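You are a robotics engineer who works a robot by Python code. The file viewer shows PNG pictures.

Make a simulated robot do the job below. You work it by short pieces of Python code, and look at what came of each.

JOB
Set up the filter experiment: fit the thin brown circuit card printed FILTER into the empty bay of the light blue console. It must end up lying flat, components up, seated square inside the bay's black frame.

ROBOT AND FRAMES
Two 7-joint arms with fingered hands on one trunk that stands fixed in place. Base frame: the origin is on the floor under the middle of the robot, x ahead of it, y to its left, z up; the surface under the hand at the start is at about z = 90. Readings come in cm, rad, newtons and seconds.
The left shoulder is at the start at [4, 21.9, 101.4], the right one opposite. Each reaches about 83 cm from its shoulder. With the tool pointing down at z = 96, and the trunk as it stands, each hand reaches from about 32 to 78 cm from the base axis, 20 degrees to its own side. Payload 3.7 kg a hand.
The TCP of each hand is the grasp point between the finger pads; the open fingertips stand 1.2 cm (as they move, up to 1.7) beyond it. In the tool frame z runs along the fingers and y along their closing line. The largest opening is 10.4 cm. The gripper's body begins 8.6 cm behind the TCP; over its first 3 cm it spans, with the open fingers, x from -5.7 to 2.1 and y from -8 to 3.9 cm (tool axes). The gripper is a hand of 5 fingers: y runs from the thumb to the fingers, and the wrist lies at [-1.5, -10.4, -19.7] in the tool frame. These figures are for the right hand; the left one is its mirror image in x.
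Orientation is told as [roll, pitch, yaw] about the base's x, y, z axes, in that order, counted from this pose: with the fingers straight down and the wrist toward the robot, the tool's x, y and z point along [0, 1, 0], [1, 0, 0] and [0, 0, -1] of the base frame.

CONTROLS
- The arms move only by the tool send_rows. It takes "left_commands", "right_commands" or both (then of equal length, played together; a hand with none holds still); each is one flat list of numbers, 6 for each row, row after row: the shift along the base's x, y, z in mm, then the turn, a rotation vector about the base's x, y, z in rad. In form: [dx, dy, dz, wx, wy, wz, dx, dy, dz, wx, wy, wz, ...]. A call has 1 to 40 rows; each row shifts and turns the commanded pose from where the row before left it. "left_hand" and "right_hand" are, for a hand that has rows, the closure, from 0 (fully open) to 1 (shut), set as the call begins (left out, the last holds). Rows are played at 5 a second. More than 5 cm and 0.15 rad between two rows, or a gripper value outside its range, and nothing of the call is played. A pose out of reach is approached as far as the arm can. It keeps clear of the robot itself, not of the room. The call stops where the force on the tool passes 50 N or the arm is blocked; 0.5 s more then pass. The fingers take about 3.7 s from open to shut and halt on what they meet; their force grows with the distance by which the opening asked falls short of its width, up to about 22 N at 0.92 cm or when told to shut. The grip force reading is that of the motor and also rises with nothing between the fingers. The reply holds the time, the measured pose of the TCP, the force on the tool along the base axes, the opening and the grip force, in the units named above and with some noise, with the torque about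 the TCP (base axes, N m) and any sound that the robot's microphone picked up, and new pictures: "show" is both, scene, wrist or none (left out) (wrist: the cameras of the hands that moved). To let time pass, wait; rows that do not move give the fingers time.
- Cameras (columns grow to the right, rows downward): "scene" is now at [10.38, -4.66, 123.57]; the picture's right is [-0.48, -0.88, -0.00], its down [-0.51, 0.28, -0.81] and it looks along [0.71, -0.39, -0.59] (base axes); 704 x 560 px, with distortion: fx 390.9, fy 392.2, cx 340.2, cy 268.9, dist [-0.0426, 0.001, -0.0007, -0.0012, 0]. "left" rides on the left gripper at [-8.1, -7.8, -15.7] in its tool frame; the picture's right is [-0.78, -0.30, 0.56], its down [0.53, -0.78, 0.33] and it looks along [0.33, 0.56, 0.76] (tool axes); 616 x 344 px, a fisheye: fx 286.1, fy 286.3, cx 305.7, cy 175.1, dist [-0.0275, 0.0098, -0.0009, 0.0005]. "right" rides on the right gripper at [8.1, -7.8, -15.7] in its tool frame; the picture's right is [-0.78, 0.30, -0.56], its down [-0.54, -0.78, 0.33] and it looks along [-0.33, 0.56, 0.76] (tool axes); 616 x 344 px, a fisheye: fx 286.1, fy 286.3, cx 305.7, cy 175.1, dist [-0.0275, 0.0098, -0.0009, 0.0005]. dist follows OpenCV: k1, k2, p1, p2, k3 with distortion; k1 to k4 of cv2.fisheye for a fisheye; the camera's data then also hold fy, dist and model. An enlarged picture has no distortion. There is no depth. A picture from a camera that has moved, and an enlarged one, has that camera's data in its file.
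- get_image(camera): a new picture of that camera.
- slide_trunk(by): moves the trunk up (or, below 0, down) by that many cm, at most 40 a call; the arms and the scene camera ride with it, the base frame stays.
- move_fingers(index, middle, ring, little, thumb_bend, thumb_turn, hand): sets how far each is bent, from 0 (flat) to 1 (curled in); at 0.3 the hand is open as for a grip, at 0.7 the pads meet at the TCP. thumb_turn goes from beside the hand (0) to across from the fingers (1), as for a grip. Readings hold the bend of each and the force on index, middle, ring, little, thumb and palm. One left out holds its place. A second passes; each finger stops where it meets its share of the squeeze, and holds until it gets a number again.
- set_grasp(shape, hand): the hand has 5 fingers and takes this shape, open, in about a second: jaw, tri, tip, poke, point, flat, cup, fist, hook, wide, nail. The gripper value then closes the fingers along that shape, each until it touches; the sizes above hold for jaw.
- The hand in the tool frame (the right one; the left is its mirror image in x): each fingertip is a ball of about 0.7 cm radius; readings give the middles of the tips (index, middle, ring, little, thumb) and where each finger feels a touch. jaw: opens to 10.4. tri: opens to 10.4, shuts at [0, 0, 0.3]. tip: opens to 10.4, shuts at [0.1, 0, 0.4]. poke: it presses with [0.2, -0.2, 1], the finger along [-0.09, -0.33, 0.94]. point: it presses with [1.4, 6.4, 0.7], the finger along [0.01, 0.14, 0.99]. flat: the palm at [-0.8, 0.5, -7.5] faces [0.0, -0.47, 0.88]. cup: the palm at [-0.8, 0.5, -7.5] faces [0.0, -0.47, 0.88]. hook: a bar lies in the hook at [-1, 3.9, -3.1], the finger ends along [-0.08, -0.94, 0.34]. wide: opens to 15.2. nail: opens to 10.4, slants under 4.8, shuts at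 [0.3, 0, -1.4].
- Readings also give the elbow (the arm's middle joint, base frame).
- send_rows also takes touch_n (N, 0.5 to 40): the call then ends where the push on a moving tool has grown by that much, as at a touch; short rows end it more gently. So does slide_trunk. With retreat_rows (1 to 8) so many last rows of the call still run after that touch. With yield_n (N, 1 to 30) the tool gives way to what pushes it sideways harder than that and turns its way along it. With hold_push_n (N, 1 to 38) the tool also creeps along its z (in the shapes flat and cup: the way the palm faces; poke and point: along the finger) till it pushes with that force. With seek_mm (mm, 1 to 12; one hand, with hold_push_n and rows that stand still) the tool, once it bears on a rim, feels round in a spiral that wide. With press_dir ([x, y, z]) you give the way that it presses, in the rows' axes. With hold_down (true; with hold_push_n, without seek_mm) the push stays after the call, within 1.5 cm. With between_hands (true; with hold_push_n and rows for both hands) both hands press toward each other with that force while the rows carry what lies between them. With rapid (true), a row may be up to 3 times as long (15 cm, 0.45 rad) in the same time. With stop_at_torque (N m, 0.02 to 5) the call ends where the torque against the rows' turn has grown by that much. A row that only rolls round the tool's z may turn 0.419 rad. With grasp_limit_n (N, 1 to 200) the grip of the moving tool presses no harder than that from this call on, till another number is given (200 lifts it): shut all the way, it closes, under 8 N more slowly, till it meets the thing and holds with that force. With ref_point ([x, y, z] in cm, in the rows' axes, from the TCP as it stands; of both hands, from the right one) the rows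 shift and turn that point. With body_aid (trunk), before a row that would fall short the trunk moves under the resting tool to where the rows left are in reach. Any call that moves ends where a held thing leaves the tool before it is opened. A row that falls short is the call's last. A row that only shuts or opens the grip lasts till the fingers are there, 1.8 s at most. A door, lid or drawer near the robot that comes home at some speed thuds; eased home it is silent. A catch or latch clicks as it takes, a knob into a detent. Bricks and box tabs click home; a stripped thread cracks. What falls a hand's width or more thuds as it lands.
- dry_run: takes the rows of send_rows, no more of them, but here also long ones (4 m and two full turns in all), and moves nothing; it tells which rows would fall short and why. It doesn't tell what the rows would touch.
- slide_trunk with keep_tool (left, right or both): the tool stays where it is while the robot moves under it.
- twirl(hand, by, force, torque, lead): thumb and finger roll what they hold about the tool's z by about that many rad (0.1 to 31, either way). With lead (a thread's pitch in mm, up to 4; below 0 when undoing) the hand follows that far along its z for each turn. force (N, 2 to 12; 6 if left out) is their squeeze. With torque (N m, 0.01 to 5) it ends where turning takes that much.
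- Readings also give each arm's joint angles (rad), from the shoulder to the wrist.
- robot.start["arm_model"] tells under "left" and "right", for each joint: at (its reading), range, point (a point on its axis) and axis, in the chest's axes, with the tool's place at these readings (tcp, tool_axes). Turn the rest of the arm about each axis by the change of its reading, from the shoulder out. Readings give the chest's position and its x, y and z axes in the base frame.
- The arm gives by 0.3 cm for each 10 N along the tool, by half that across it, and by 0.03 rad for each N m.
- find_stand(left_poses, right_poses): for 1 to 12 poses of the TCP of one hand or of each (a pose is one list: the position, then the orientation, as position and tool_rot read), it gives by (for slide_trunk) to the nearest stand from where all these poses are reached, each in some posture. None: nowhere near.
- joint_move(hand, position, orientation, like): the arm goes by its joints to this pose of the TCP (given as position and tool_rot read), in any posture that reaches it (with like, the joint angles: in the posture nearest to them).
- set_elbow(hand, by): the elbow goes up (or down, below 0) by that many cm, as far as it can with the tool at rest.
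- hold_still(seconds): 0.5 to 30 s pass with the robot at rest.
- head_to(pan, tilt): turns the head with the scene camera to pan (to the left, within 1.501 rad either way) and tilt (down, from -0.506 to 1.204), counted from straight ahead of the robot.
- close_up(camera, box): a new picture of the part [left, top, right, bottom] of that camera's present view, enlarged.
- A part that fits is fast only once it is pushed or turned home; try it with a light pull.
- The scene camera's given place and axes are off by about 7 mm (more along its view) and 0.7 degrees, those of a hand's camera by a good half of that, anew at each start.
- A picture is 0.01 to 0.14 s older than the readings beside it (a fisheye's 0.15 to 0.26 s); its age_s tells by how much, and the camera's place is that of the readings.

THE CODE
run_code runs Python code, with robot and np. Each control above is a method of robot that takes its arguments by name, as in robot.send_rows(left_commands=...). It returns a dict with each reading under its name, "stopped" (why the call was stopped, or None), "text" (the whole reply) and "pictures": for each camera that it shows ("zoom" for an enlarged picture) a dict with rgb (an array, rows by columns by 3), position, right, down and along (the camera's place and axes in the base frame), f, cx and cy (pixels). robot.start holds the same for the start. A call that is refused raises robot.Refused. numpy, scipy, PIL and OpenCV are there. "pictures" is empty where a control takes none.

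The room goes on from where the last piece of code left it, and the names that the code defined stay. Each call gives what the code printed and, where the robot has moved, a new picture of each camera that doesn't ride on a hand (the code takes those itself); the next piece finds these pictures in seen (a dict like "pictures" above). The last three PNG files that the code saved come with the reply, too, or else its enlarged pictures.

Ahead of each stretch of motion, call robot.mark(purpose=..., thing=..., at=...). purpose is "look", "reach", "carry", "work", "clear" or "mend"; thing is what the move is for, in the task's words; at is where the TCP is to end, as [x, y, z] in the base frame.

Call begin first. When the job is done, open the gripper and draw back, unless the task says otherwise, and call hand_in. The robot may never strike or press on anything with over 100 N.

Request:
begin()

```text
The code runs in /workdir/runs/start0.
time: 0.0
left_position: [56.95, 2.34, 120.19]
left_tool_rot: [0.0, 0.002, 0.001]
left_force: [-0.6, -0.9, -0.4]
left_ft_torque: [-0.01, -0.01, -0.04]
left_gripper_width: 10.38
left_grip_force: 0.1
left_shape: jaw
left_bend: [0.3, 0.3, 0.3, 0.3, 0.3, 0.97]
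left_finger forces: [0.1, 0.0, 0.0, 0.1, 0.0, 0.0]
left_fingertips: [[-0.69, 5.78, 0.35], [1.07, 5.83, 0.45], [2.86, 6.02, -0.05], [4.4, 5.68, -1.9], [0.06, -5.9, 0.26]]
left_joint angles: [2.173, -0.113, -0.965, 0.483, 0.998, -1.801, 0.515]
left_elbow: [29.08, 16.73, 120.12]
right_position: [34.17, -25.5, 127.6]
right_tool_rot: [0.0, -0.001, -0.001]
right_force: [0.4, 0.5, 0.3]
right_ft_torque: [0.01, -0.03, 0.02]
right_gripper_width: 10.37
right_grip_force: 0.0
right_shape: jaw
right_bend: [0.3, 0.3, 0.3, 0.3, 0.3, 0.97]
right_finger forces: [0.1, 0.1, 0.1, 0.0, 0.1, 0.0]
right_fingertips: [[0.66, 5.78, 0.24], [-1.06, 5.84, 0.4], [-2.81, 5.82, -0.03], [-4.31, 5.68, -1.95], [-0.01, -5.9, 0.23]]
right_joint angles: [0.047, 2.56, 0.756, 1.339, -0.801, 1.634, -2.695]
right_elbow: [4.27, -38.1, 128.6]
trunk travel left (down, up): [-25.1, 22.1]
chest position: [0.13, -0.09, 101.46]
chest axes: [[1.0, -0.0002, -0.0008], [0.0002, 1.0, 0.0013], [0.0008, -0.0013, 1.0]]
head pan, tilt: [-0.497, 0.625]
at 0 s; pictures: scene
```

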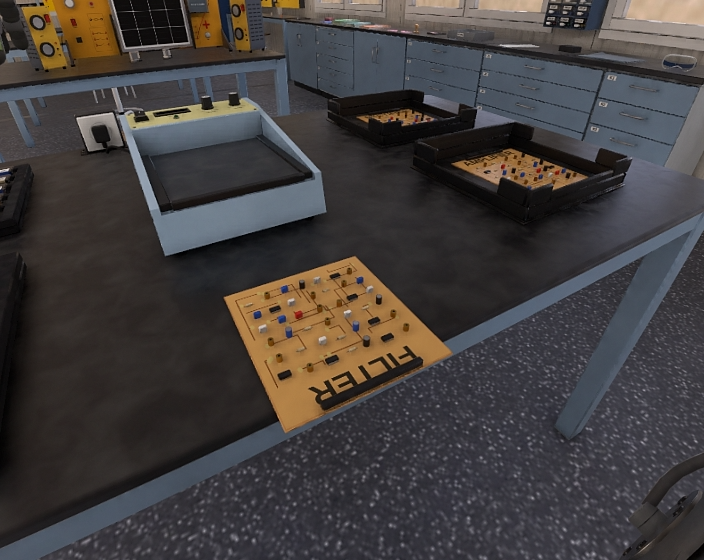

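```python
from PIL import Image
import json
print({k:(v if k not in('pictures','text') else None) for k,v in robot.start.items()})
s=robot.get_image(camera='scene')
P=s['pictures']['scene']
print({k:v for k,v in P.items() if k!='rgb'})
S0=P
Image.fromarray(P['rgb']).resize((1408,1120),Image.LANCZOS).save('s0.png')
z1=robot.close_up(camera='scene',box=[210,240,470,447])['pictures']['zoom']
z2=robot.close_up(camera='scene',box=[100,75,340,266])['pictures']['zoom']
print({k:v for k,v in z1.items() if k!='rgb'},z1['rgb'].shape)
Image.fromarray(z1['rgb']).save('z1.png');Image.fromarray(z2['rgb']).save('z2.png')
```

```text
{'stopped': None, 'text': None, 'time': 0.0, 'left_position': [56.95, 2.34, 120.19], 'left_tool_rot': [0.0, 0.002, 0.001], 'left_force': [-0.6, -0.9, -0.4], 'left_ft_torque': [-0.01, -0.01, -0.04], 'left_gripper_width': 10.38, 'left_grip_force': 0.1, 'left_shape': 'jaw', 'left_bend': [0.3, 0.3, 0.3, 0.3, 0.3, 0.97], 'left_finger forces': [0.1, 0.0, 0.0, 0.1, 0.0, 0.0], 'left_fingertips': [[-0.69, 5.78, 0.35], [1.07, 5.83, 0.45], [2.86, 6.02, -0.05], [4.4, 5.68, -1.9], [0.06, -5.9, 0.26]], 'left_joint angles': [2.173, -0.113, -0.965, 0.483, 0.998, -1.801, 0.515], 'left_elbow': [29.08, 16.73, 120.12], 'right_position': [34.17, -25.5, 127.6], 'right_tool_rot': [0.0, -0.001, -0.001], 'right_force': [0.4, 0.5, 0.3], 'right_ft_torque': [0.01, -0.03, 0.02], 'right_gripper_width': 10.37, 'right_grip_force': 0.0, 'right_shape': 'jaw', 'right_bend': [0.3, 0.3, 0.3, 0.3, 0.3, 0.97], 'right_finger forces': [0.1, 0.1, 0.1, 0.0, 0.1, 0.0], 'right_fingertips': [[0.66, 5.78, 0.24], [-1.06, 5.84, 0.4], [-2.81, 5.82, -0.03], [-4.31, 5.68, -1.95], [-0.01, -5.9, 0.23]], 'right_joint angles': [0.047, 2.56, 0.756, 1.339, -0.801, 1.634, -2.695], 'right_elbow': [4.27, -38.1, 128.6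], 'trunk travel left (down, up)': [-25.1, 22.1], 'chest position': [0.13, -0.09, 101.46], 'chest axes': [[1.0, -0.0002, -0.0008], [0.0002, 1.0, 0.0013], [0.0008, -0.0013, 1.0]], 'head pan, tilt': [-0.497, 0.625], 'pictures': None, 'arm_model': {'left': {'at': [2.17346, -0.1131, -0.96482, 0.48311, 0.99885, -1.80118, 0.5147], 'range': [[-1.15192, 2.96706], [-0.40143, 2.56563], [-2.56563, 2.56563], [0.03491, 2.51327], [-2.86234, 2.86234], [-2.00713, 2.00713], [-3.00197, 3.00197]], 'point': [[3.92, 15.2, 0.04], [3.92, 22.05, 0.03], [11.7, 20.98, 5.4], [29.07, 16.86, 18.76], [35.59, 13.72, 25.04], [46.32, 4.19, 38.85], [49.63, 4.19, 34.46]], 'axis': [[0.0, -1.0, 0.0013], [-0.5676, 0.0011, 0.8233], [-0.8181, 0.1121, -0.5641], [0.4136, -0.5668, -0.7125], [-0.5389, 0.4784, -0.6934], [-0.3932, -0.8708, -0.2952], [-0.6022, 0.0013, 0.7983]], 'slides': [False, False, False, False, False, False, False], 'tcp': [56.77, 2.66, 19.13], 'tool_axes': [[0.0002, 1.0, -0.0015], [1.0, -0.0002, 0.0005], [0.0005, -0.0015, -1.0]]}, 'right': {'at': [0.04765, 2.56092, 0.75608, 1.33937, -0.80023, 1.63328, -2.69461], 'range': [[-1.15192, 2.96706], [-0.40143, 2.56563], [-2.56563, 2.56563], [0.03491, 2.51327], [-2.86234, 2.86234], [-2.00713, 2.00713], [-3.00197, 3.00197]], 'point': [[3.92, -14.93, 0.08], [3.92, -21.78, 0.09], [3.53, -26.99, 8.04], [4.05, -38.0, 27.42], [10.02, -35.27, 34.4], [23.57, -26.64, 46.17], [26.88, -26.65, 41.78]], 'axis': [[0.0, -1.0, 0.0013], [-0.9988, -0.0001, -0.0484], [-0.0405, -0.5475, 0.8358], [-0.7046, 0.6087, 0.3647], [0.6803, 0.4332, 0.5912], [-0.3459, 0.9009, -0.2622], [0.6025, -0.001, -0.7982]], 'slides': [False, False, False, False, False, False, False], 'tcp': [34.03, -25.17, 26.45], 'tool_axes': [[-0.0009, 1.0, -0.0019], [1.0, 0.0009, 0.0008], [0.0008, -0.0019,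 -1.0]]}}}
{'position': array([ 10.38,  -4.66, 123.57]), 'right': array([-4.777e-01, -8.785e-01, -8.000e-04]), 'down': array([-0.5146,  0.2805, -0.8102]), 'along': array([ 0.712 , -0.3867, -0.5861]), 'f': 390.9, 'cx': 340.2, 'cy': 268.9, 'fy': 392.2, 'dist': array([-0.0426,  0.001 , -0.0007, -0.0012,  0.    ]), 'model': 'radial', 'age_s': 0.037}
{'position': array([ 10.38,  -4.66, 123.57]), 'right': array([-4.777e-01, -8.785e-01, -8.000e-04]), 'down': array([-0.5146,  0.2805, -0.8102]), 'along': array([ 0.712 , -0.3867, -0.5861]), 'f': 1043.1, 'cx': 351.8, 'cy': 79.4, 'age_s': 0.037} (563, 704, 3)
at 0 s; pictures: s0.png, z1.png, z2.png
```

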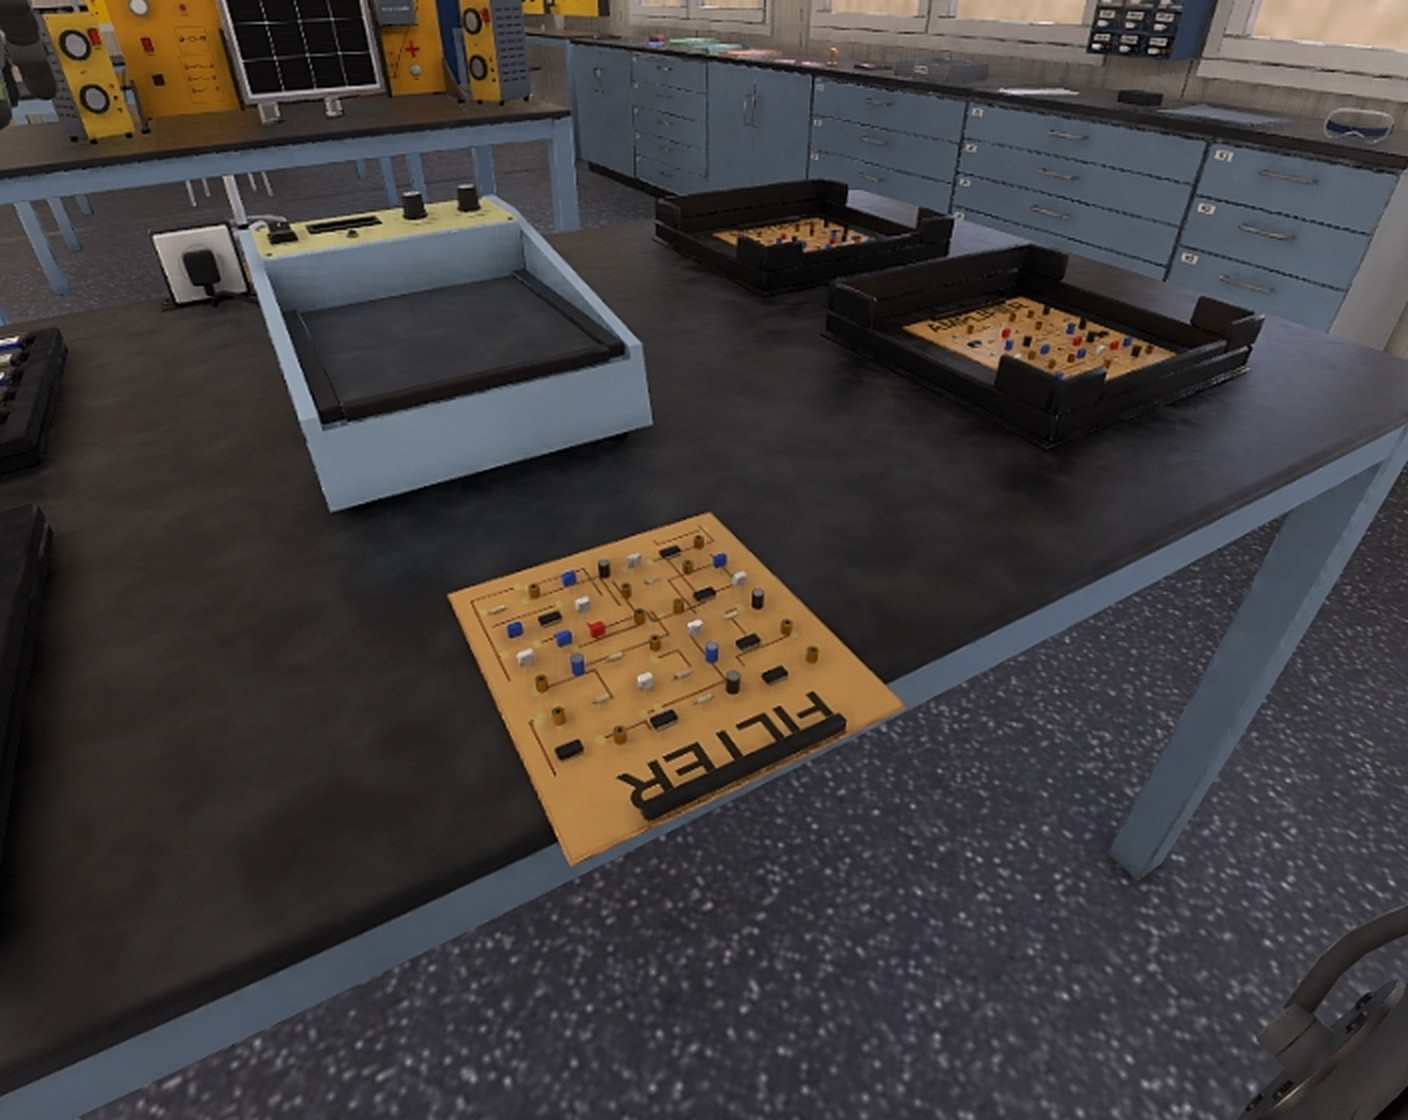

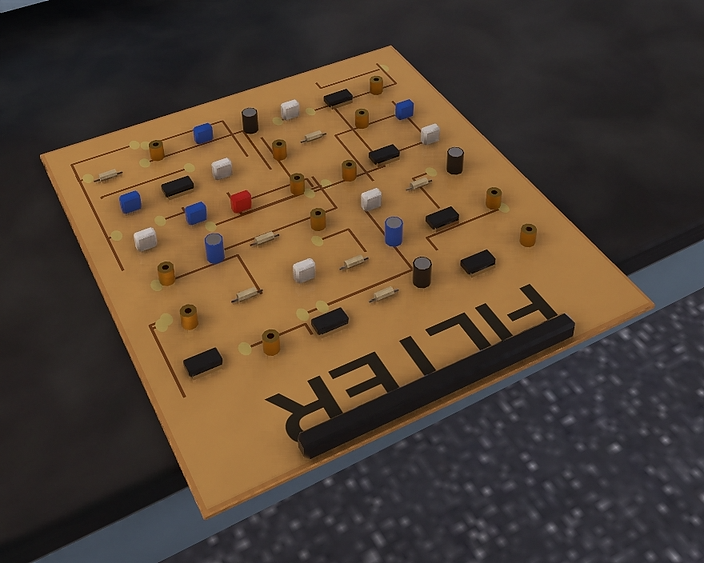

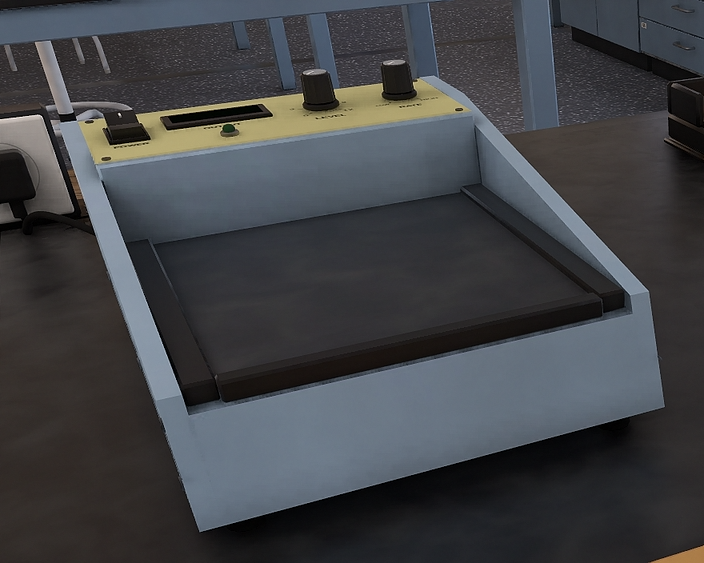

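```python
L0=robot.get_image(camera='left')['pictures']['left']
R0=robot.get_image(camera='right')['pictures']['right']
for P in (L0,R0): print({k:v for k,v in P.items() if k!='rgb'})
Image.fromarray(L0['rgb']).resize((1232,688),Image.LANCZOS).save('l0.png')
Image.fromarray(R0['rgb']).resize((1232,688),Image.LANCZOS).save('r0.png')
```

```text
{'position': array([ 49.09,  -5.88, 136.  ]), 'right': array([-0.2965, -0.7756, -0.5573]), 'down': array([-0.7773,  0.535 , -0.3311]), 'along': array([ 0.5549,  0.335 , -0.7615]), 'f': 286.1, 'cx': 305.7, 'cy': 175.1, 'fy': 286.3, 'dist': array([-0.0275,  0.0098, -0.0009,  0.0005]), 'model': 'fisheye', 'age_s': 0.202}
{'position': array([ 26.48, -17.46, 143.12]), 'right': array([ 0.2977, -0.7764,  0.5555]), 'down': array([-0.7773, -0.535 , -0.3312]), 'along': array([ 0.5543, -0.3332, -0.7627]), 'f': 286.1, 'cx': 305.7, 'cy': 175.1, 'fy': 286.3, 'dist': array([-0.0275,  0.0098, -0.0009,  0.0005]), 'model': 'fisheye', 'age_s': 0.156}
at 0 s; pictures: l0.png, r0.png
```

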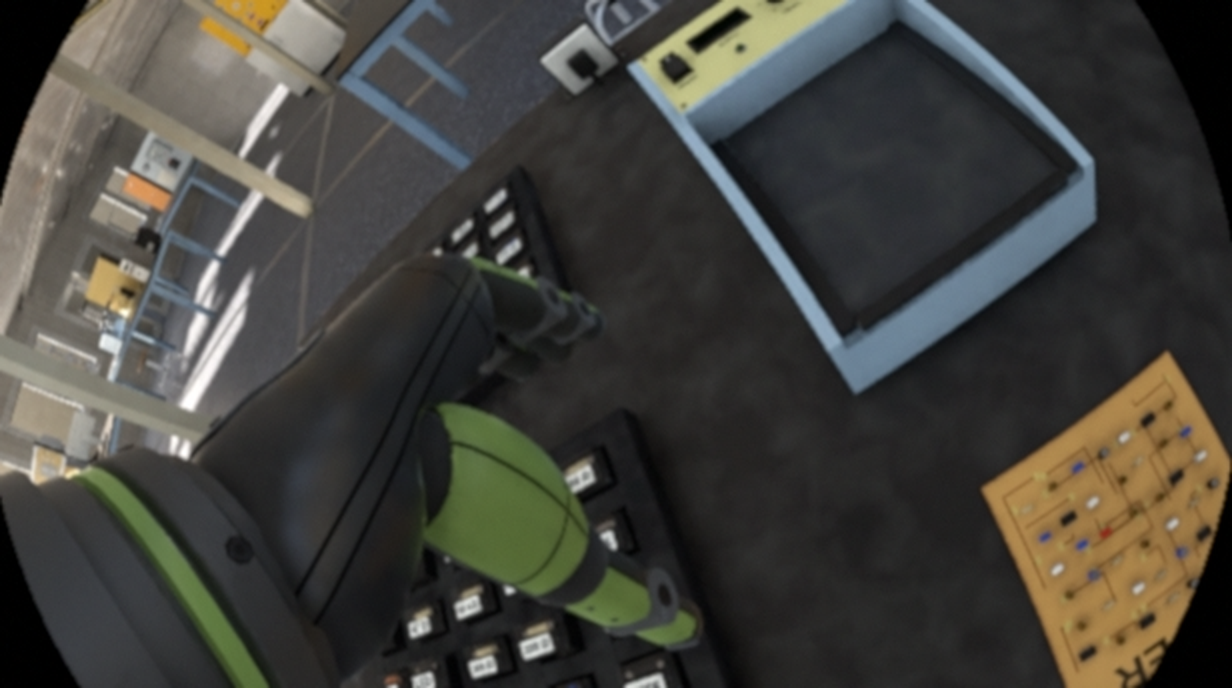

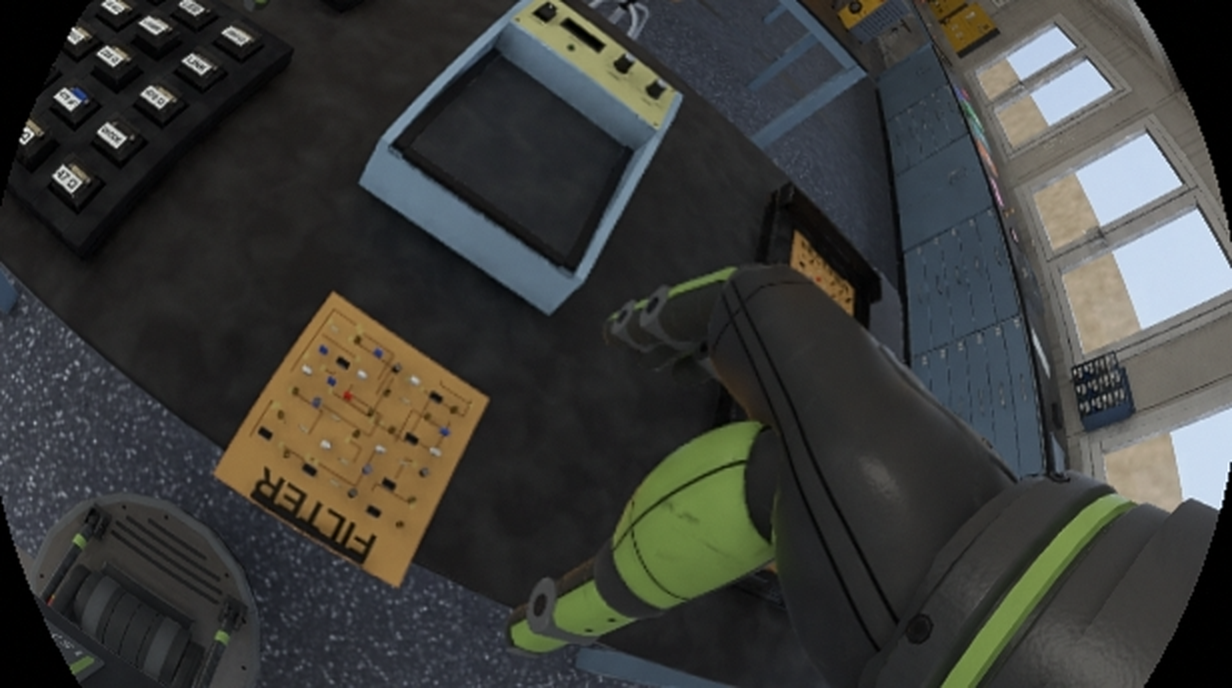

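```python
import cv2
def ray(P,u,v):
    m=P.get('model')
    K=np.array([[P['f'],0,P['cx']],[0,P.get('fy',P['f']),P['cy']],[0,0,1.]])
    pt=np.array([[[u,v]]],float)
    if m=='fisheye': x,y=cv2.fisheye.undistortPoints(pt,K,np.array(P['dist'],float))[0,0]
    elif m=='radial': x,y=cv2.undistortPoints(pt,K,np.array(P['dist'],float))[0,0]
    else: x,y=(u-P['cx'])/P['f'],(v-P['cy'])/P['f']
    d=x*np.array(P['right'])+y*np.array(P['down'])+np.array(P['along'])
    return np.array(P['position'],float),d/np.linalg.norm(d)
def proj(P,X):
    X=np.atleast_2d(np.array(X,float))-np.array(P['position'])
    R=np.array([P['right'],P['down'],P['along']])
    c=X@R.T
    K=np.array([[P['f'],0,P['cx']],[0,P.get('fy',P['f']),P['cy']],[0,0,1.]])
    m=P.get('model')
    if m=='fisheye': return cv2.fisheye.projectPoints(c[None],np.zeros(3),np.zeros(3),K,np.array(P['dist'],float))[0][0]
    if m=='radial': return cv2.projectPoints(c,np.zeros(3),np.zeros(3),K,np.array(P['dist'],float))[0][:,0]
    return np.c_[c[:,0]/c[:,2]*P['f']+P['cx'],c[:,1]/c[:,2]*P['f']+P['cy']]
def onz(P,u,v,z):
    o,d=ray(P,u,v); return o+d*(z-o[2])/d[2]
def tri(*obs):
    A=np.zeros((3,3));b=np.zeros(3);rs=[ray(*o) for o in obs]
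    for o,d in rs:
        M=np.eye(3)-np.outer(d,d);A+=M;b+=M@o
    X=np.linalg.solve(A,b)
    return X,[round(float(np.linalg.norm(np.cross(X-o,d))),2) for o,d in rs]
def zoom(cam,box,name,scale=2):
    z=robot.close_up(camera=cam,box=box)['pictures']['zoom']
    im=Image.fromarray(z['rgb']); im.resize((im.width*scale,im.height*scale),Image.LANCZOS).save(name)
    print(name,z['rgb'].shape,z['f'],z['cx'],z['cy'])
    return z
np.set_printoptions(precision=2,suppress=True)
rz1=zoom('right',[50,135,330,300],'rz1.png')
rz2=zoom('right',[130,0,410,165],'rz2.png')
lz2=zoom('left',[270,0,616,200],'lz2.png')
```

```text
rz1.png (616, 616, 3) 401.9 579.1 207.3
rz2.png (616, 616, 3) 471.0 404.0 517.5
lz2.png (616, 616, 3) 267.2 42.8 572.9
at 0 s; pictures: rz1.png, rz2.png, lz2.png
```

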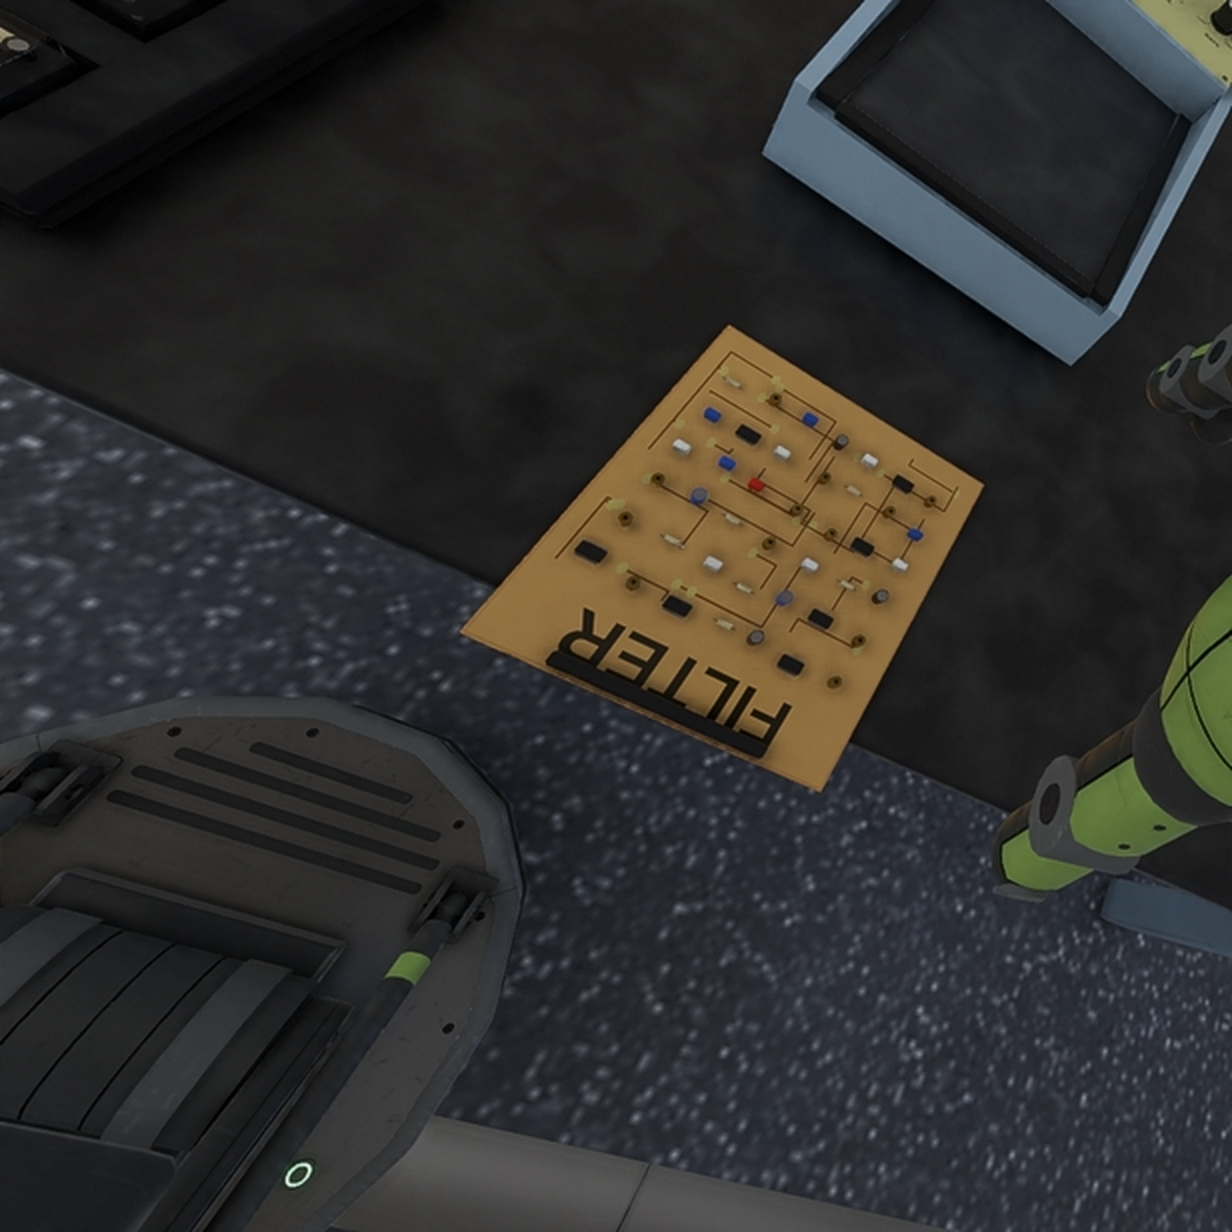

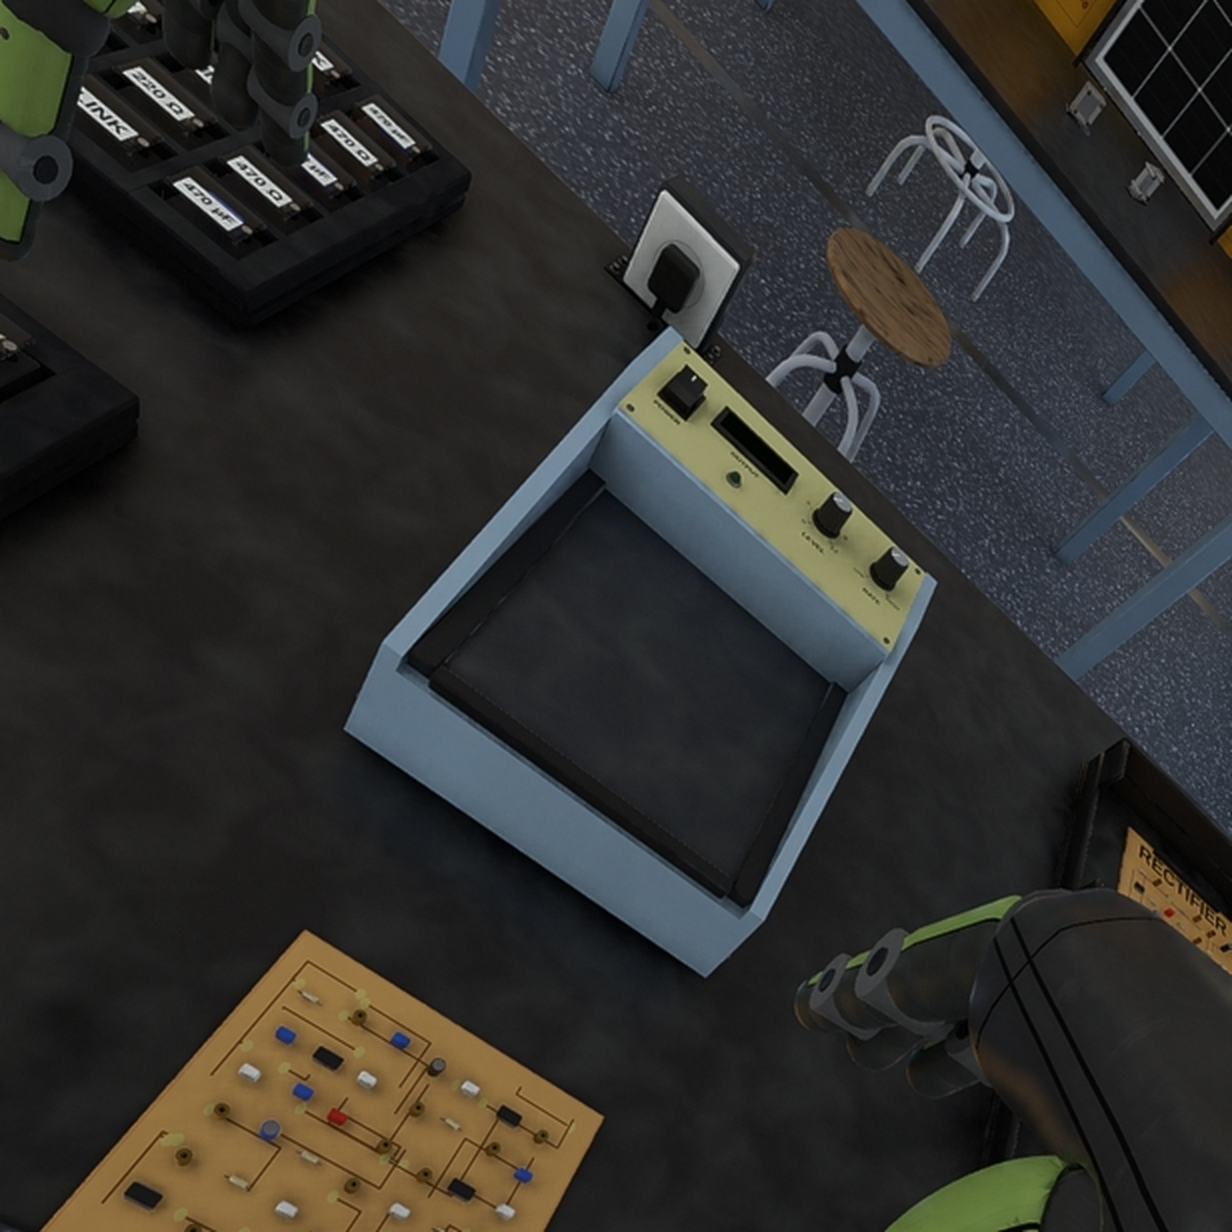

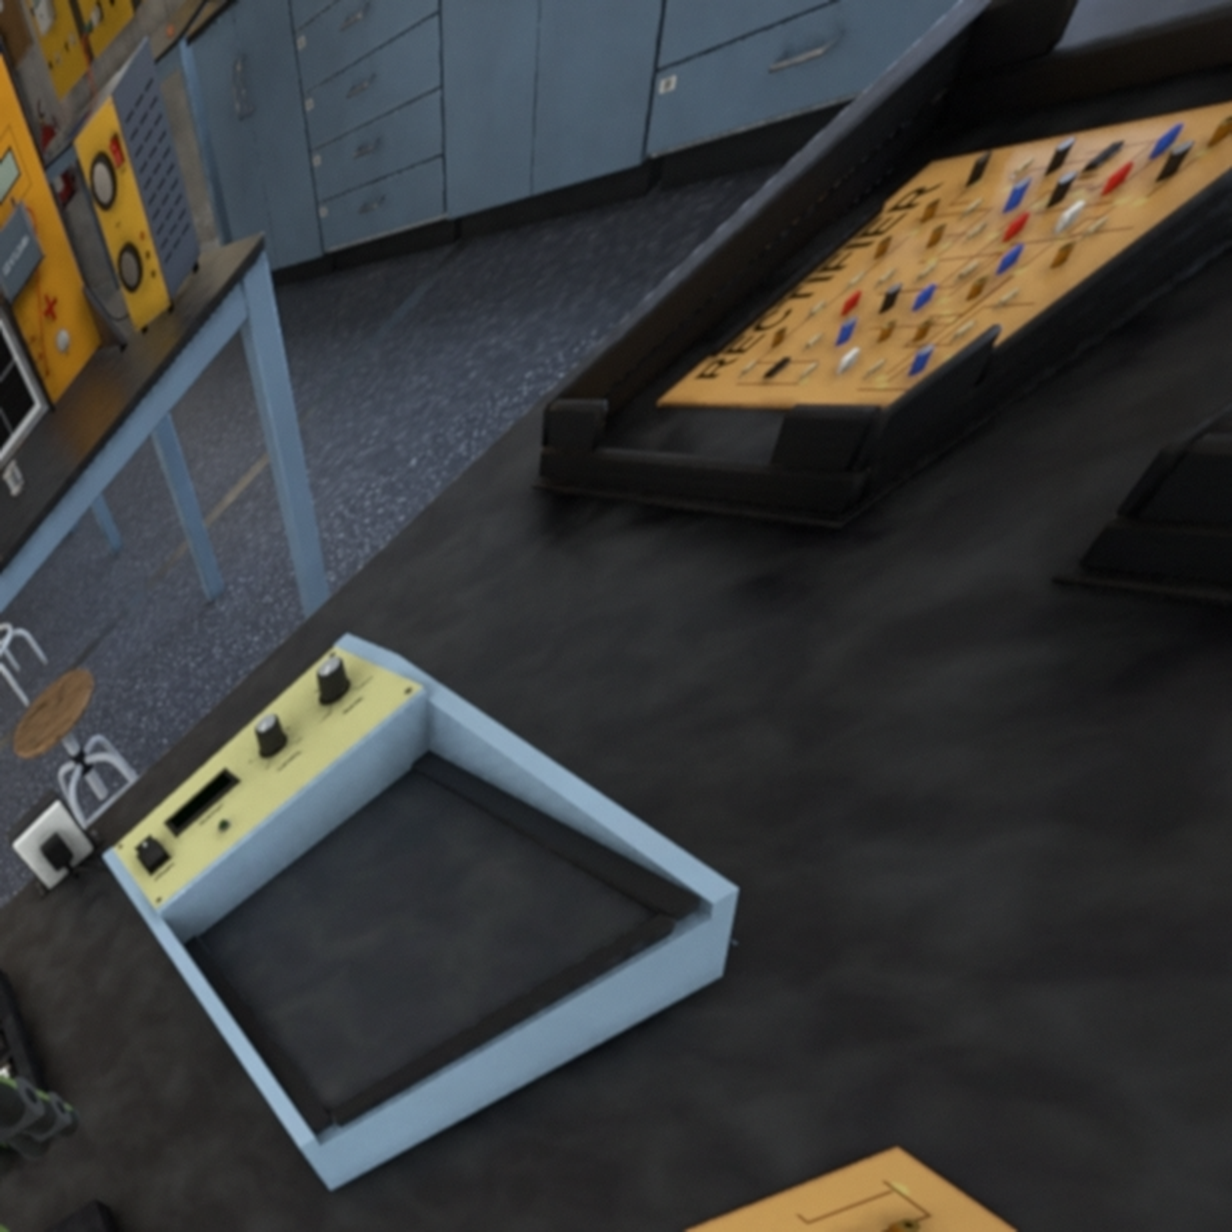

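```python
h=lambda P,u,v,s=2:(P,(u+0.5)/s-0.5,(v+0.5)/s-0.5)
pts={
'cardFL':[(z1,40,155),h(rz1,729,324),h(rz2,304,929),h(L0,982,489)],
'cardFR':[(z1,391,45),h(rz1,985,485),h(rz2,605,1116),h(lz2,897,1147)],
'cardNL':[(z1,205,518),h(rz1,460,632)],
'cardNR':[(z1,655,304),h(rz1,822,792)],
'conBL':[(z2,200,531),h(rz2,345,728),h(lz2,332,1190)],
'conBR':[(z2,664,407),h(rz2,707,977),h(lz2,724,974)],
'conTL':[(z2,155,401),h(rz2,384,640),h(lz2,303,1152)],
'conTR':[(z2,649,290),h(rz2,764,921),h(lz2,739,888)],
'conBackL':[(z2,60,123),h(rz2,671,326),h(lz2,103,855)],
'conBackR':[(z2,436,76),h(rz2,938,582),h(lz2,347,633)],
'red':[(z1,240,197),h(rz1,757,484),h(L0,1107,532)],
}
for k,o in pts.items(): print(k,*tri(*o))
a=zoom('scene',[135,150,252,243],'a.png')
b=zoom('scene',[225,115,342,208],'b.png')
c=zoom('scene',[290,335,407,428],'c.png')
```

```text
cardFL [ 51.9  -10.03  90.29] [0.43, 0.4, 0.44, 0.49]
cardFR [ 51.42 -29.66  90.61] [0.53, 0.56, 0.48, 0.61]
cardNL [29.84 -9.75 91.46] [0.08, 0.08]
cardNR [ 29.46 -28.86  92.05] [0.12, 0.12]
conBL [63.82 -4.87 91.67] [0.34, 0.55, 0.31]
conBR [ 63.68 -31.18  92.09] [0.38, 0.75, 0.41]
conTL [65.02 -4.84 98.55] [0.38, 0.44, 0.17]
conTR [ 65.08 -31.09  98.83] [0.43, 0.83, 0.45]
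conBackL [101.35  -4.65 103.26] [0.61, 0.73, 0.44]
conBackR [100.52 -30.82 103.7 ] [0.55, 0.88, 0.42]
red [ 43.56 -17.03  91.26] [0.31, 0.61, 0.37]
a.png (563, 704, 3) 2299.0 1223.3 710.8
b.png (563, 704, 3) 2332.1 692.7 924.5
c.png (563, 704, 3) 2332.1 301.3 -392.9
at 0 s; pictures: a.png, b.png, c.png
```

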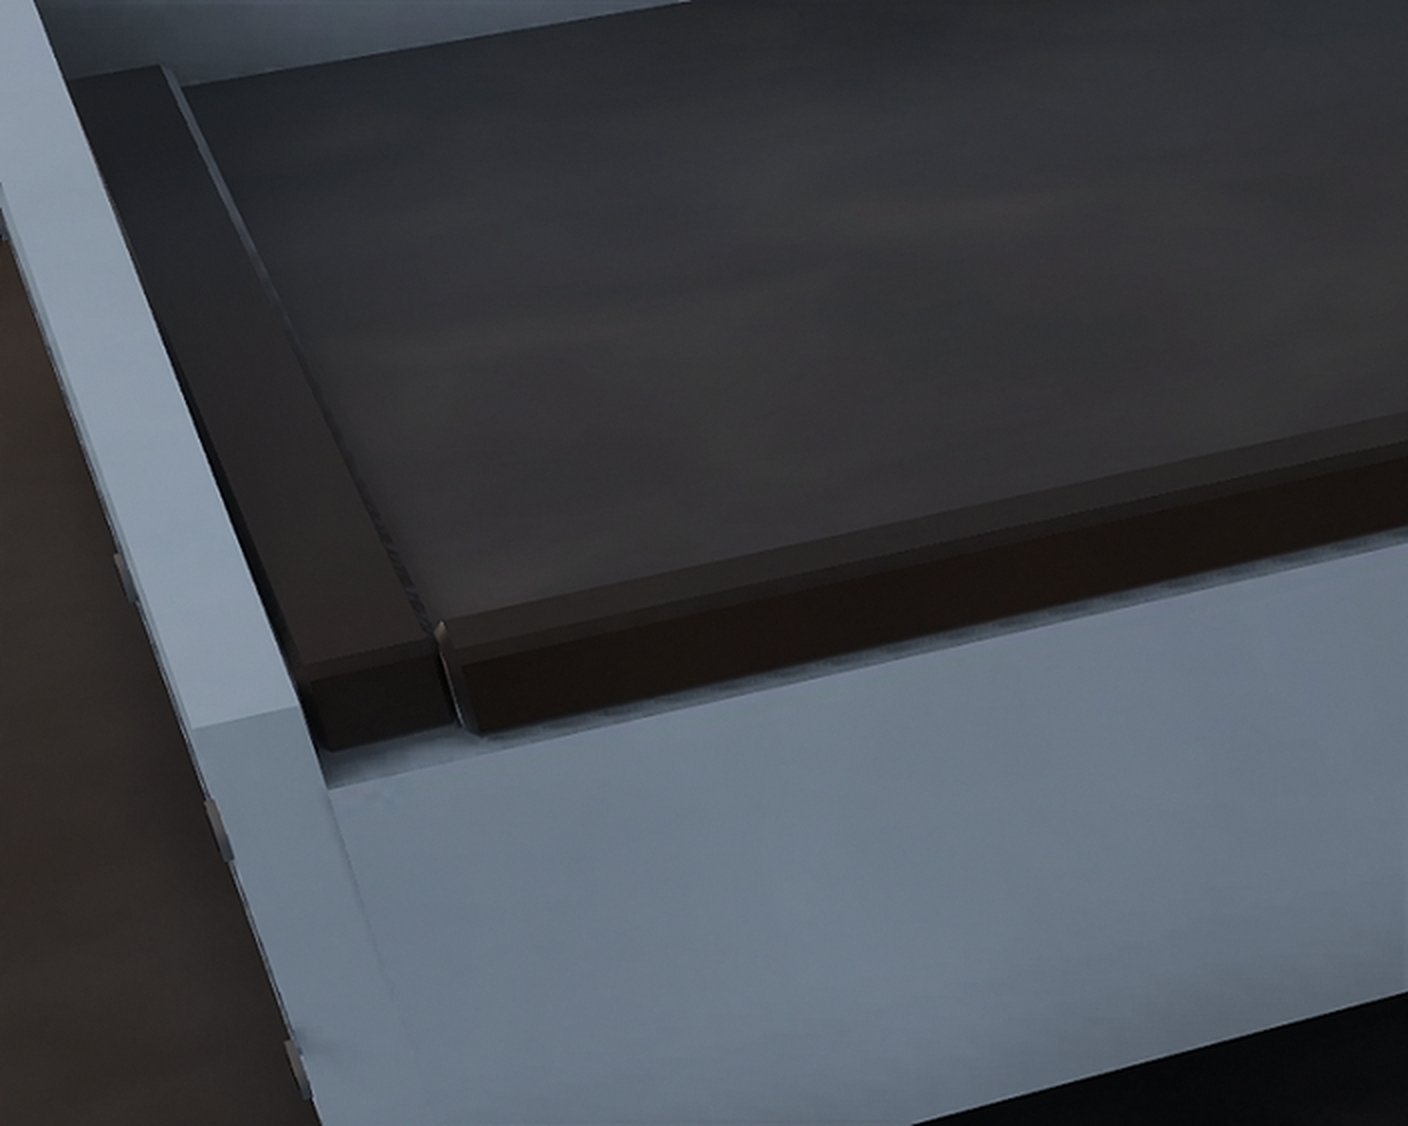

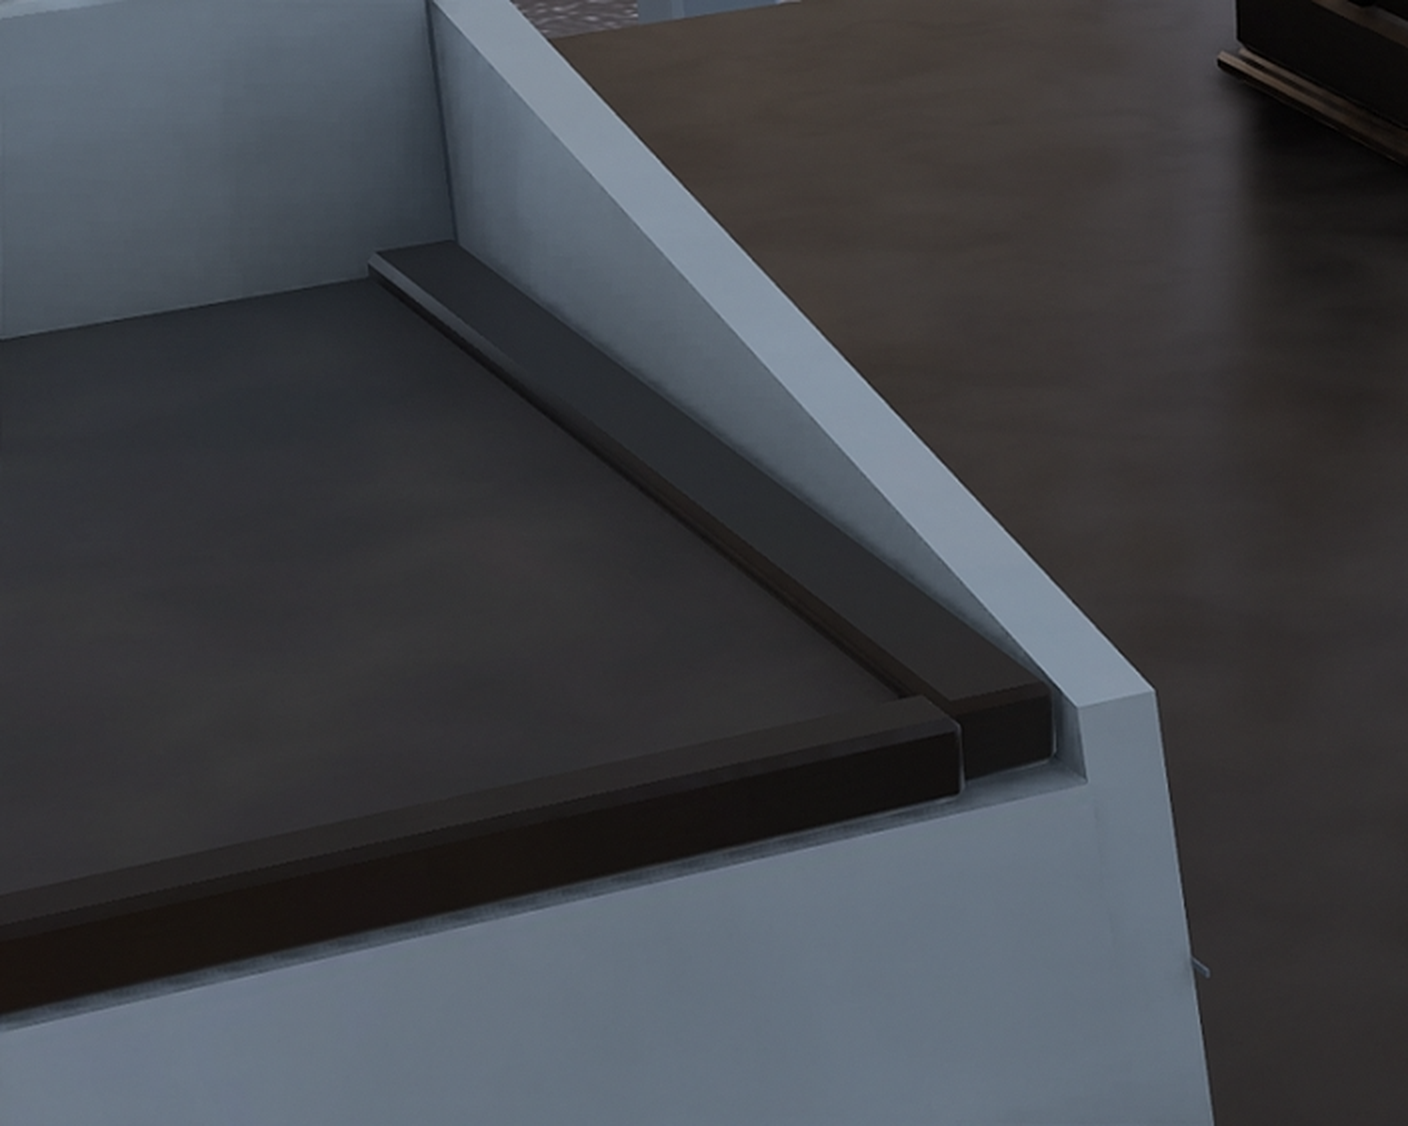

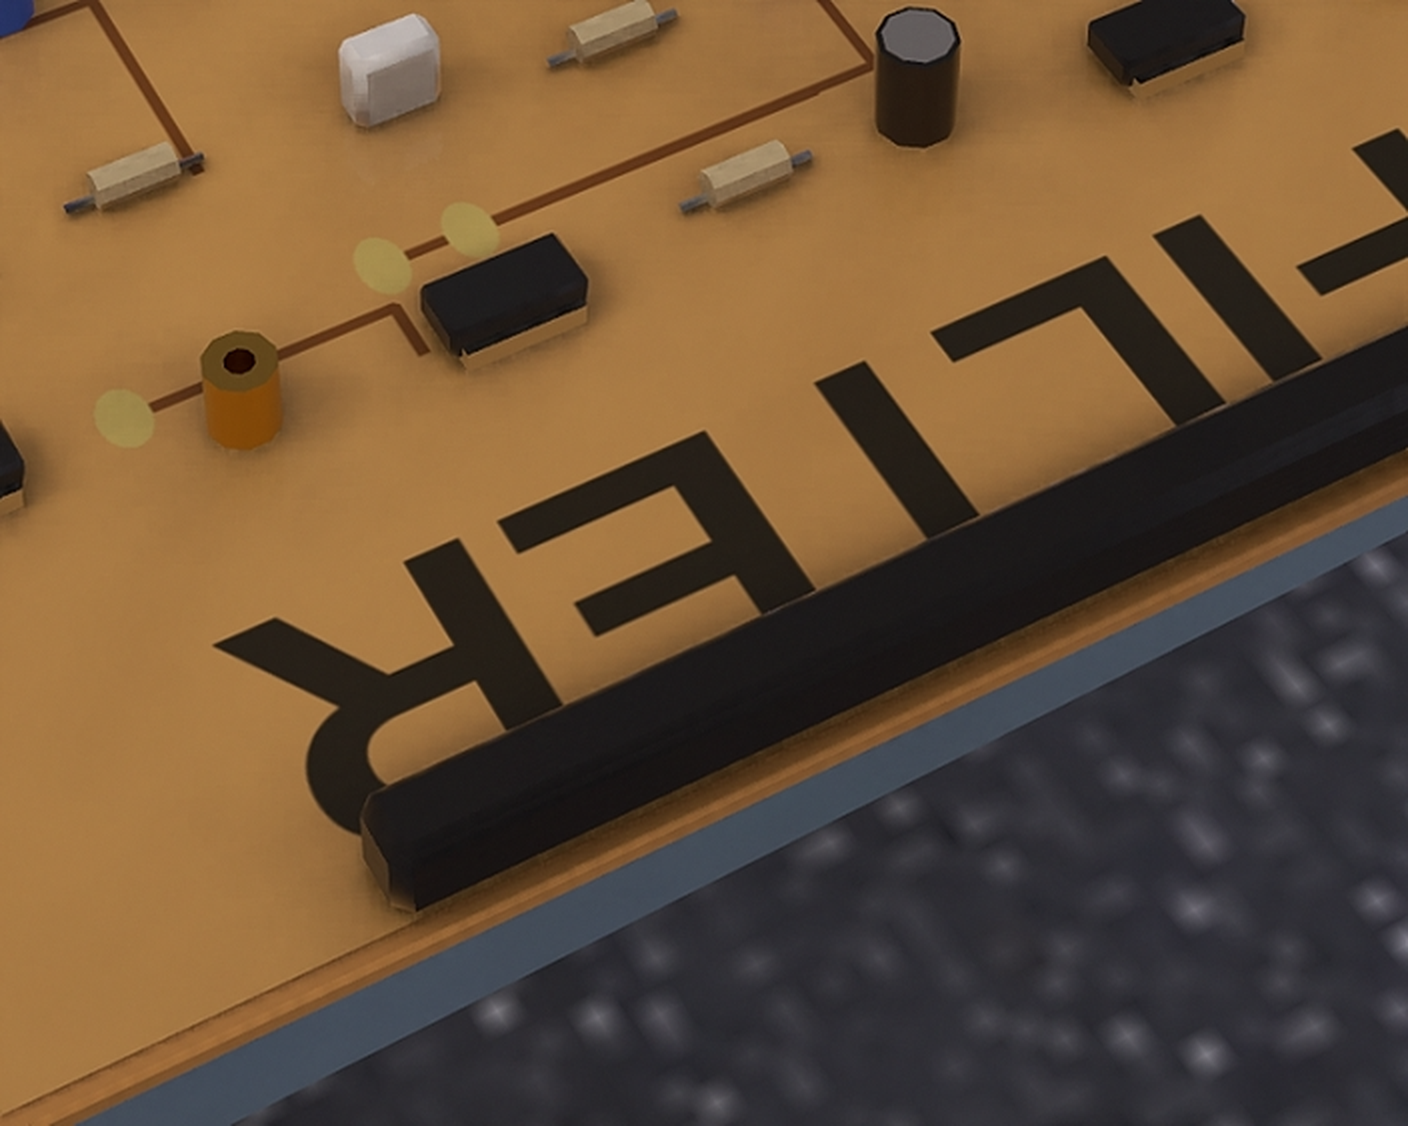

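```python
def zoomg(cam,box,name,scale=2,gamma=0.6):
    z=robot.close_up(camera=cam,box=[int(round(x)) for x in box])['pictures']['zoom']
    g=(255*(z['rgb']/255.)**gamma).astype(np.uint8)
    im=Image.fromarray(g); im.resize((im.width*scale,im.height*scale),Image.LANCZOS).save(name)
    print(name,z['rgb'].shape,z['f'],z['cx'],z['cy'])
    return z
ra=zoomg('right',[178,12,278,112],'ra.png')
rb=zoomg('right',[240,60,340,160],'rb.png')
rc=zoomg('right',[105,200,215,300],'rc.png')
```

```text
ra.png (616, 616, 3) 1275.4 724.6 902.9
rb.png (616, 616, 3) 1605.8 405.1 700.5
rc.png (616, 616, 3) 1002.1 946.5 -31.9
at 0 s; pictures: ra.png, rb.png, rc.png
```

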